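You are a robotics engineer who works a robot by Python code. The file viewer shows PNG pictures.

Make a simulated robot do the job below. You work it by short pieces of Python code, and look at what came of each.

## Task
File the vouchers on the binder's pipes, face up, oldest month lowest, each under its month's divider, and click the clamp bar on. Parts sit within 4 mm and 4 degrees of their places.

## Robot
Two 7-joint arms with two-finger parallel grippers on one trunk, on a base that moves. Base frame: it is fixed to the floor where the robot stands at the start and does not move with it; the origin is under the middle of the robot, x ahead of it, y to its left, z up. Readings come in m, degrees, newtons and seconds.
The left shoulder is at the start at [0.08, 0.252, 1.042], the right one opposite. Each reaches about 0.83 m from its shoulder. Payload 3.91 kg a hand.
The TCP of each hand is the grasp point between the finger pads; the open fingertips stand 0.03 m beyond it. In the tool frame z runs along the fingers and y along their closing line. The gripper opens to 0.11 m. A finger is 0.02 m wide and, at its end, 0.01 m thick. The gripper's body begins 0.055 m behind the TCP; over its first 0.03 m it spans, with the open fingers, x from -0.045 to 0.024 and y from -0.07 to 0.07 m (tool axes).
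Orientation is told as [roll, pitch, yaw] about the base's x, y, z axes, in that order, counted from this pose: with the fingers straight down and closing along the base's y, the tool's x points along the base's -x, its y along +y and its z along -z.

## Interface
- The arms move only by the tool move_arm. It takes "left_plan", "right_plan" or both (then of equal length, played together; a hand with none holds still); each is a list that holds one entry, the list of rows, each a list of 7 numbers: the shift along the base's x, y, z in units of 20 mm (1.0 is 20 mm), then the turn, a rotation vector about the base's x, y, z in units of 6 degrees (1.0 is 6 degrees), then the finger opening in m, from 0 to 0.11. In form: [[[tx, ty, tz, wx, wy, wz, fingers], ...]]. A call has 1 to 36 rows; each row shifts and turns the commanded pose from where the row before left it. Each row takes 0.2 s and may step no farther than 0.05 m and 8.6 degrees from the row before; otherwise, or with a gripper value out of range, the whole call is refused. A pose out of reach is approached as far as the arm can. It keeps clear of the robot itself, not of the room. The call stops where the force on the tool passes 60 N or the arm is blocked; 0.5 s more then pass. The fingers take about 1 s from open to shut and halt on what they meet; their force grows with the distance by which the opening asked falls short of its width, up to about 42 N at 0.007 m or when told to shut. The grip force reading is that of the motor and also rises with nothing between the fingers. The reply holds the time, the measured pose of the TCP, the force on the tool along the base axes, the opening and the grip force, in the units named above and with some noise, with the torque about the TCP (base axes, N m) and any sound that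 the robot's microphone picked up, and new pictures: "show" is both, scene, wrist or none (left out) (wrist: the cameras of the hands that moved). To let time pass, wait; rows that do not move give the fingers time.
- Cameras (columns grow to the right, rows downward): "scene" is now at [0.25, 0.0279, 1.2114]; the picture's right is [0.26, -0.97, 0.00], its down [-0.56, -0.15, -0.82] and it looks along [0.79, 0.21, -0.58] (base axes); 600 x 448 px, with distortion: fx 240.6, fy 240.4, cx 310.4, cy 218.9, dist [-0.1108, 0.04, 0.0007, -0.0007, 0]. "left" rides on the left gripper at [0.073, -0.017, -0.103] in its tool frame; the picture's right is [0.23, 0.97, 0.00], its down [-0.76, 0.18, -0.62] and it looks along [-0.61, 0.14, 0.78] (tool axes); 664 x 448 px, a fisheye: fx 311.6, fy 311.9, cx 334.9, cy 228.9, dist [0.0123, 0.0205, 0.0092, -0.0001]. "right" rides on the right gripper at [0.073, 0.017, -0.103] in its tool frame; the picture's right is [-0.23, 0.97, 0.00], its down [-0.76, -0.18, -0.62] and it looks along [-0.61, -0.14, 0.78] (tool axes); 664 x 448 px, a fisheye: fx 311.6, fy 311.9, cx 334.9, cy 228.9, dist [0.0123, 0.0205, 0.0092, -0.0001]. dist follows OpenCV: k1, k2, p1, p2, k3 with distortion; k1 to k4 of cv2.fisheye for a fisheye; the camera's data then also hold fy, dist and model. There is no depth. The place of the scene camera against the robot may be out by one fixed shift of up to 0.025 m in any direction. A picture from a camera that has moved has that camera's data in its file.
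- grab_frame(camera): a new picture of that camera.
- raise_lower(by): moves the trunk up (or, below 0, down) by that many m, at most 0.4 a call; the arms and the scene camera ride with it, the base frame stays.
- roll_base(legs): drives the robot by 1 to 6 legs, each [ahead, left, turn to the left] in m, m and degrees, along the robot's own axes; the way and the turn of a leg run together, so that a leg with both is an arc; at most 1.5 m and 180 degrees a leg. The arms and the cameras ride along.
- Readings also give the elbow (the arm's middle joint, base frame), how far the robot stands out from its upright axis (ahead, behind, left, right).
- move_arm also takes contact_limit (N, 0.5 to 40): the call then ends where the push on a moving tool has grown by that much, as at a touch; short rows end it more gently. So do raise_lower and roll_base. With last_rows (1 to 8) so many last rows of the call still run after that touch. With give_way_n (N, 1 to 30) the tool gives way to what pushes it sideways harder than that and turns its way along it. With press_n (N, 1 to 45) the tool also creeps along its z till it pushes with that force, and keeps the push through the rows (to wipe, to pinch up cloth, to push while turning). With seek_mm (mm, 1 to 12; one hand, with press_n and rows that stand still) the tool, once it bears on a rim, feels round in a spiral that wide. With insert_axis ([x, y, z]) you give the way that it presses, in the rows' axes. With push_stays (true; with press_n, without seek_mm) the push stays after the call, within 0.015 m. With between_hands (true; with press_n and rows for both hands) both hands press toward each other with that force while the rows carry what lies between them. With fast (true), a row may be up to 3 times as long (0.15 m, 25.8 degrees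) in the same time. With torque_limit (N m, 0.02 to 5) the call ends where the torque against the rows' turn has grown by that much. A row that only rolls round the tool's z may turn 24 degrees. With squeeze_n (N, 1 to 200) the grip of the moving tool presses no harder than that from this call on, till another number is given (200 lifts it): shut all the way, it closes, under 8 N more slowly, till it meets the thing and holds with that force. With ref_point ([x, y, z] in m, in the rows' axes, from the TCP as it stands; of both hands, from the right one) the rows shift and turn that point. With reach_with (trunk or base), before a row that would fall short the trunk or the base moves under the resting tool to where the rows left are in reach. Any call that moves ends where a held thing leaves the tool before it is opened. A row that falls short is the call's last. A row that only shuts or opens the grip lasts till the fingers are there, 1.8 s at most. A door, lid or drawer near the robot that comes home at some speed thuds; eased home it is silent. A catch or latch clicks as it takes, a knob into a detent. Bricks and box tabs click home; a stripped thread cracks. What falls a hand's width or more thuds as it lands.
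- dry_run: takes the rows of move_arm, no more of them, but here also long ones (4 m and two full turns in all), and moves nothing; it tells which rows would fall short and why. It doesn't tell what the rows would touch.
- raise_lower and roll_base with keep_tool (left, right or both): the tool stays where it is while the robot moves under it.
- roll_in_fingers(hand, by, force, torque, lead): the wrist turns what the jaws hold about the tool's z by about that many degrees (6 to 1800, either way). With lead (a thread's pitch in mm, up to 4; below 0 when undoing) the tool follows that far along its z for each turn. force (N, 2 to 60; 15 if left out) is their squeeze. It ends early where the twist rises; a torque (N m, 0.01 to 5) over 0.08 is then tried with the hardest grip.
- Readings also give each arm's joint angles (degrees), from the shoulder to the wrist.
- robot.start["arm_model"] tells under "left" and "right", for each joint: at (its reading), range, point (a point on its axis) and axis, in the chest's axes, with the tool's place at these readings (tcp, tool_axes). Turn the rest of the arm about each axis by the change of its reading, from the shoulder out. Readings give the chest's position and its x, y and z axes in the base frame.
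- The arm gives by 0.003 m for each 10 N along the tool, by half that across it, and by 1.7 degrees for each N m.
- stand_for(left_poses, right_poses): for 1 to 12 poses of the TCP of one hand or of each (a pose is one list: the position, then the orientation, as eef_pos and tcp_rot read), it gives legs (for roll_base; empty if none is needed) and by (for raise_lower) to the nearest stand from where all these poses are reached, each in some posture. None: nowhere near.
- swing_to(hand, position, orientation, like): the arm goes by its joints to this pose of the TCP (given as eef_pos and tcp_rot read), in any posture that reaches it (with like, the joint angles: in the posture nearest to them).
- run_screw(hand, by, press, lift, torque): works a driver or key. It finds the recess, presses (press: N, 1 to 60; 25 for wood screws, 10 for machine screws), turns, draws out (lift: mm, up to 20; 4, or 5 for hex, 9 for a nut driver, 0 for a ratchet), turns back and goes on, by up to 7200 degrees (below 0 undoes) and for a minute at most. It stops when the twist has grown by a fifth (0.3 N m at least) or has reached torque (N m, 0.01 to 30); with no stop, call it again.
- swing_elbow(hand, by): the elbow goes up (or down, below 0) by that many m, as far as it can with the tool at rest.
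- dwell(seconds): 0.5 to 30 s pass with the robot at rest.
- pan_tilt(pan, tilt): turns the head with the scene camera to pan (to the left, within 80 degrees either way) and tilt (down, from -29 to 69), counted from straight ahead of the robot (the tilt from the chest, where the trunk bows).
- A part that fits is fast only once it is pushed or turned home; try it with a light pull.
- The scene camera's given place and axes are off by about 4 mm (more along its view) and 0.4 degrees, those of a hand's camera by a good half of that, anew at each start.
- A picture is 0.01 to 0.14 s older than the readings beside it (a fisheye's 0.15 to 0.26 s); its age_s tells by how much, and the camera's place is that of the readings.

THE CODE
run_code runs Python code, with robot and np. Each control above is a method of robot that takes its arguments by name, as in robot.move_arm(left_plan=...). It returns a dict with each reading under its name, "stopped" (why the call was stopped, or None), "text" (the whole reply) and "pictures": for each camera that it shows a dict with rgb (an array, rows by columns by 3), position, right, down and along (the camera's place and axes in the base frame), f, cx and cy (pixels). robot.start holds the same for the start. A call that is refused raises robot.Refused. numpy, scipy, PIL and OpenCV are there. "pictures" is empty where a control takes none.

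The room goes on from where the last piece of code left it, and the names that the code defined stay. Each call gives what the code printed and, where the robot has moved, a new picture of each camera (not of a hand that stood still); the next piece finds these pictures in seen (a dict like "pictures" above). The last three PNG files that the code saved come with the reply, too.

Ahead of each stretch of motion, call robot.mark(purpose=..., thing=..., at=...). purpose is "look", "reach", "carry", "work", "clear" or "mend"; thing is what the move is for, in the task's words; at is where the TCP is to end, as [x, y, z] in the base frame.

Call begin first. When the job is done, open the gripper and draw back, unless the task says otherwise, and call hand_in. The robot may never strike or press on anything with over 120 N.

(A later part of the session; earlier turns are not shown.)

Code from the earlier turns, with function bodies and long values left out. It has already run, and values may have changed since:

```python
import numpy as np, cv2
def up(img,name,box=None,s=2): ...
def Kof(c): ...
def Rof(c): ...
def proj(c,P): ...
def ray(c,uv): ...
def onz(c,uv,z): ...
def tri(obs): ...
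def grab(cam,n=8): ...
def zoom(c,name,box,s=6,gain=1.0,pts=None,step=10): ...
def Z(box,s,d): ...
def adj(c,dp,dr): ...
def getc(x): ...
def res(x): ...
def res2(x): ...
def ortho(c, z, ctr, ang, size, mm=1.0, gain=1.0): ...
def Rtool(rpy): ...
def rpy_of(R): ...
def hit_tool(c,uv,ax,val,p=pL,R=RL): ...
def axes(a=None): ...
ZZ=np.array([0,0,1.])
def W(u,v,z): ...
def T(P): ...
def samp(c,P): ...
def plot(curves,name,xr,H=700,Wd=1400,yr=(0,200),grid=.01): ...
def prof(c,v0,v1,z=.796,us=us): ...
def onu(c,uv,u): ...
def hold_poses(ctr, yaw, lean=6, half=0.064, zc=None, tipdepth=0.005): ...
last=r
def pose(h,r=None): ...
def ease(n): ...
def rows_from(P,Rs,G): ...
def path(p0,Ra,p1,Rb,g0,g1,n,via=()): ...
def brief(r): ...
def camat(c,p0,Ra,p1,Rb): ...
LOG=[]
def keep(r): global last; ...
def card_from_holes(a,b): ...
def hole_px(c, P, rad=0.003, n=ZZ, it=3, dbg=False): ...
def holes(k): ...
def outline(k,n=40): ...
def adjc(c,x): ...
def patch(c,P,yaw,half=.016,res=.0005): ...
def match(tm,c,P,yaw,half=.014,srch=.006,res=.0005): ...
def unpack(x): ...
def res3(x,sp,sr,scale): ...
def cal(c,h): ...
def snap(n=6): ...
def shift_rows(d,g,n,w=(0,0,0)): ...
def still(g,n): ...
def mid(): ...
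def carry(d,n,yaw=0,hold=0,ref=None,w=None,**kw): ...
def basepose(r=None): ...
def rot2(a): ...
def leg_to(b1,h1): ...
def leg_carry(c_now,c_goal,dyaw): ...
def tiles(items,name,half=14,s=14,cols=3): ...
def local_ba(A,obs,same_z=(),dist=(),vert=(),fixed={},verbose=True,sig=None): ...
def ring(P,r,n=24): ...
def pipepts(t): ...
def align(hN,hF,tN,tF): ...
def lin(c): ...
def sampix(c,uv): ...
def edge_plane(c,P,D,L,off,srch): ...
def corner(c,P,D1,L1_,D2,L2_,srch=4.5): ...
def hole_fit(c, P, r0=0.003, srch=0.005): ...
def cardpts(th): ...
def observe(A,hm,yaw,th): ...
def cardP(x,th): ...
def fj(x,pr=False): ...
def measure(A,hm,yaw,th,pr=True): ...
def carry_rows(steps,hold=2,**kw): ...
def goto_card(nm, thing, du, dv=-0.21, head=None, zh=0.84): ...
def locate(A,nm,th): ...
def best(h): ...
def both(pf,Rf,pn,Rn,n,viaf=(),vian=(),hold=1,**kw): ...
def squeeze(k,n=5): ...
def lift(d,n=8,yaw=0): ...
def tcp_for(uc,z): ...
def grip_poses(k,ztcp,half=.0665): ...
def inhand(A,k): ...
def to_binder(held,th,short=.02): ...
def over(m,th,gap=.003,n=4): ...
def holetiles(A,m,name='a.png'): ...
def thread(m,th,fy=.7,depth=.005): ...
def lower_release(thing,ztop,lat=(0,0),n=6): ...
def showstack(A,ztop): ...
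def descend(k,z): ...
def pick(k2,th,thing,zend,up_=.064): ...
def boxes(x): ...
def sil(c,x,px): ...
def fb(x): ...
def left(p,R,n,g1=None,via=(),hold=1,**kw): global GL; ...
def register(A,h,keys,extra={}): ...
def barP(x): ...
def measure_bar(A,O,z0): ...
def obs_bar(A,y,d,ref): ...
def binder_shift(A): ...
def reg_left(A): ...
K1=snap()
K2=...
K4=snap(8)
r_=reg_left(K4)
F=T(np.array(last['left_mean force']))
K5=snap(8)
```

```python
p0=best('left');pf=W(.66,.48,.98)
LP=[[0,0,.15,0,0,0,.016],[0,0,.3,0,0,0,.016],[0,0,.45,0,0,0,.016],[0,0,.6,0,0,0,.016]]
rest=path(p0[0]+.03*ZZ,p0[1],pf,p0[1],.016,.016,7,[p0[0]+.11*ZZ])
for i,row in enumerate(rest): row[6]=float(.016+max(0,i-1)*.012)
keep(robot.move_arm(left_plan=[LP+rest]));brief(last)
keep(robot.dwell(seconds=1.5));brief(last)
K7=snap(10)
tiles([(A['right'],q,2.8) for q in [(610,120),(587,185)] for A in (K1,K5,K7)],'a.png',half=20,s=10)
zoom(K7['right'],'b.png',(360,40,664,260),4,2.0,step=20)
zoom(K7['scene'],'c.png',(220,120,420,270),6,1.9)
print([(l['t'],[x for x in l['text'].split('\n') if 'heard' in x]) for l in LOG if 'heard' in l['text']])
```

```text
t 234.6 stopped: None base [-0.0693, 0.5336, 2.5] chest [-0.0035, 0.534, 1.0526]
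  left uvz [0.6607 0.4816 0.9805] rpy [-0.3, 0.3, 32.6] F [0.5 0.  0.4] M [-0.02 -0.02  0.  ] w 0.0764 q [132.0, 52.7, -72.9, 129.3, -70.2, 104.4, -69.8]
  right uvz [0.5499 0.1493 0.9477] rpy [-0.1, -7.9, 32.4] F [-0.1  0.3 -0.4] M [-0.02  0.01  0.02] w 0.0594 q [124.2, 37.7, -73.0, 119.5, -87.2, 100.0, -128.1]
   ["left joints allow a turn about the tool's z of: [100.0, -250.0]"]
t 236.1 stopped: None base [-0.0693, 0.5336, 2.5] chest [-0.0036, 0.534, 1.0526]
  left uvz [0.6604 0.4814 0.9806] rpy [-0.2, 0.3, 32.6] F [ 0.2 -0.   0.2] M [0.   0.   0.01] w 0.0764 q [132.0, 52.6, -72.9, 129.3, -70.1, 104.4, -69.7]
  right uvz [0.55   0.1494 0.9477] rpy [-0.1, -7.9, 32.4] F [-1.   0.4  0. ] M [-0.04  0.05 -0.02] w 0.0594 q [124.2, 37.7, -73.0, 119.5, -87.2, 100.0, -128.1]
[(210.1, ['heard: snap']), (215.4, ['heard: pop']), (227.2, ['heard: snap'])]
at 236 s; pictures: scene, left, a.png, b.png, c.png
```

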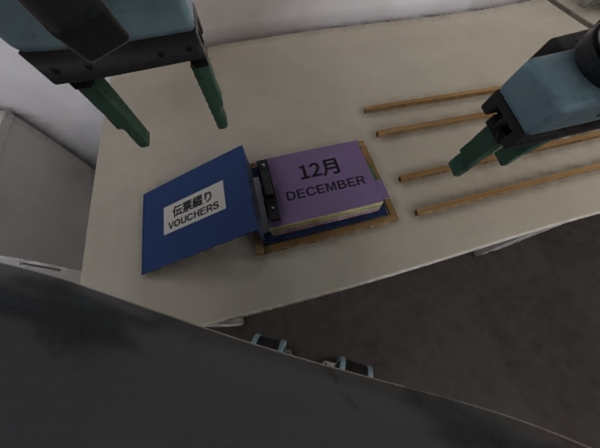

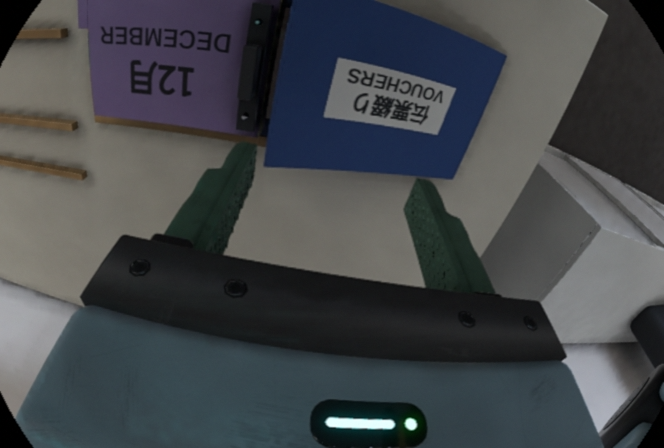

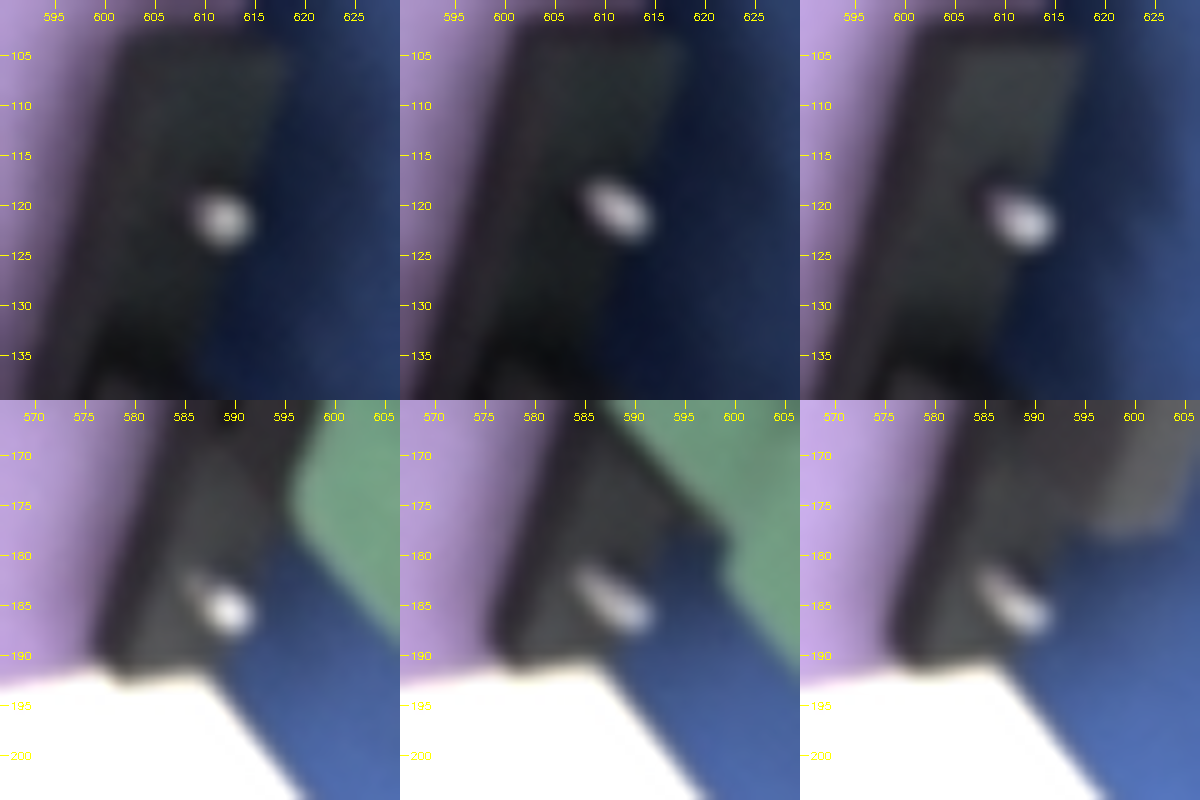

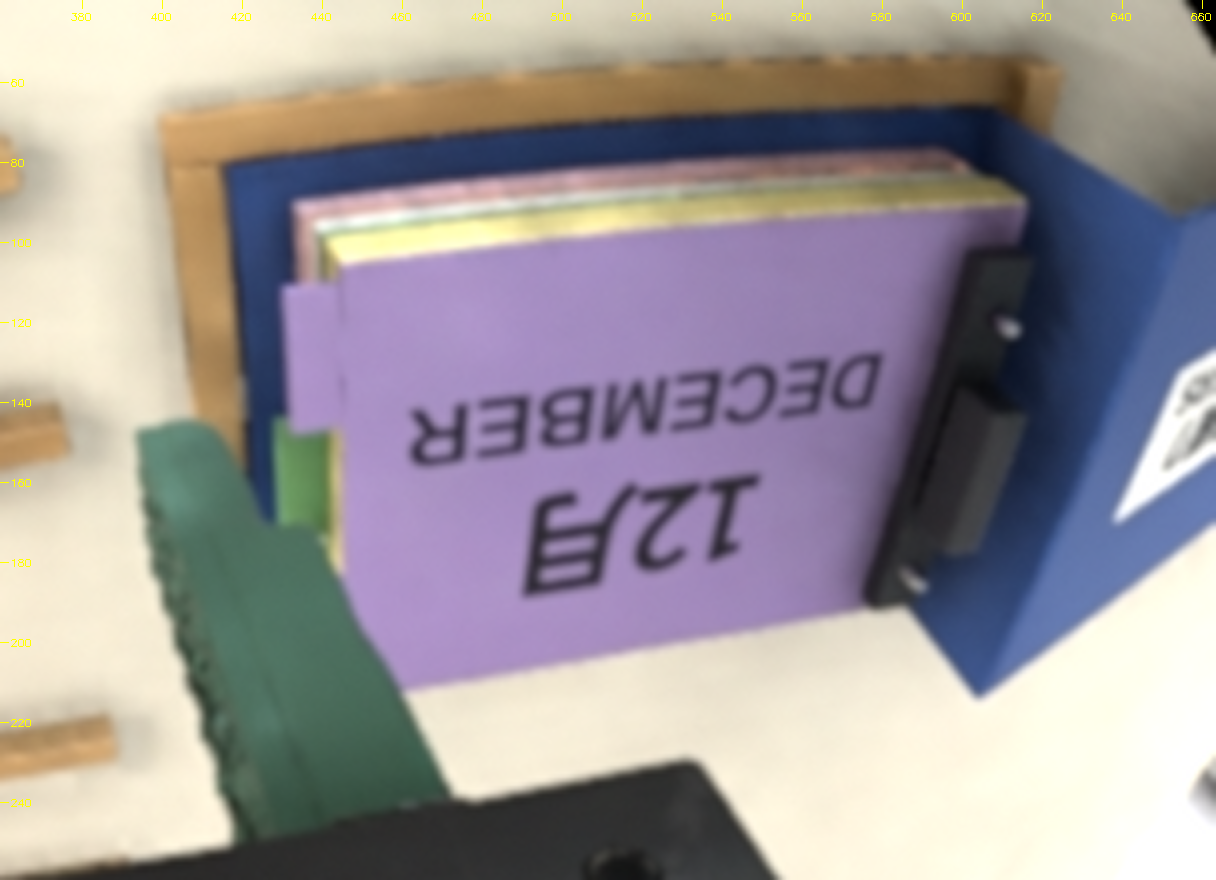

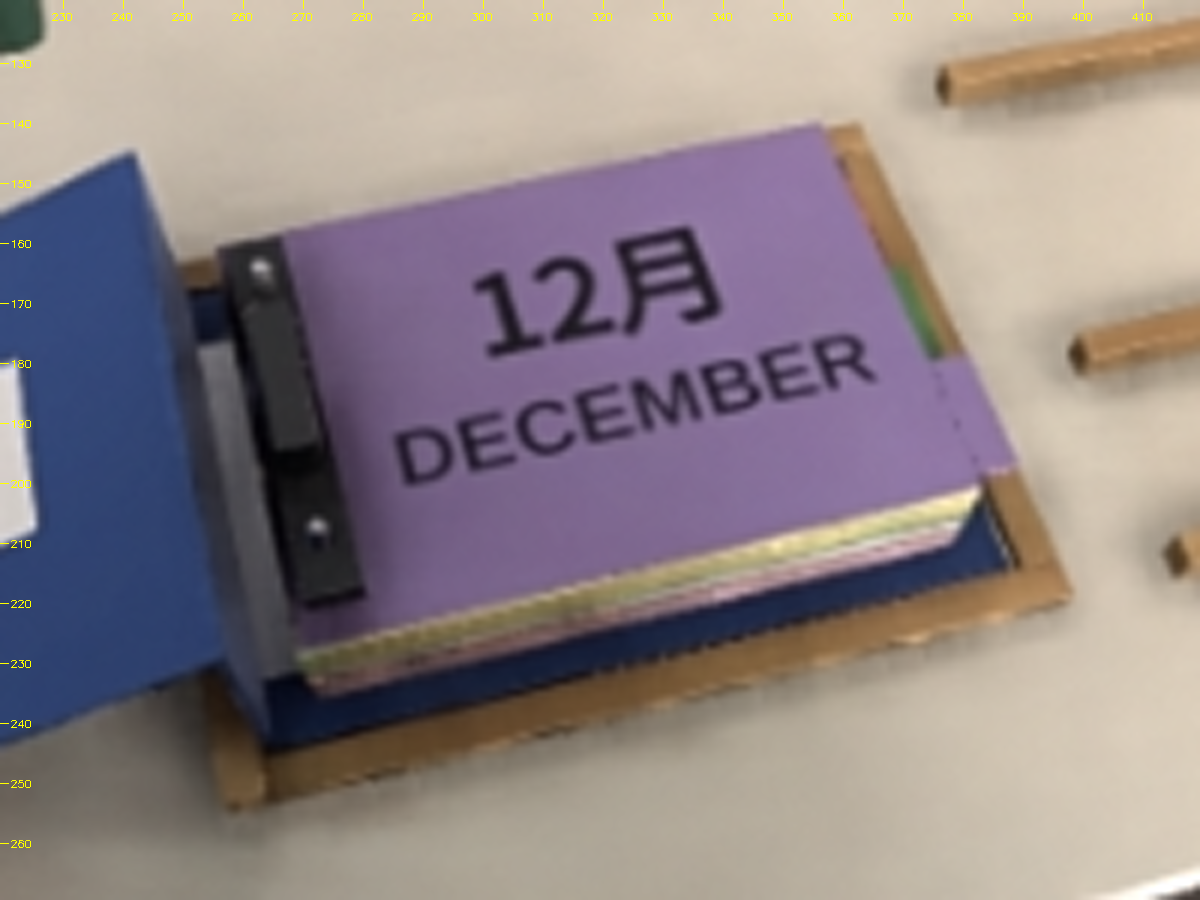

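Request:
hand_in()

```text
Handed in.
```

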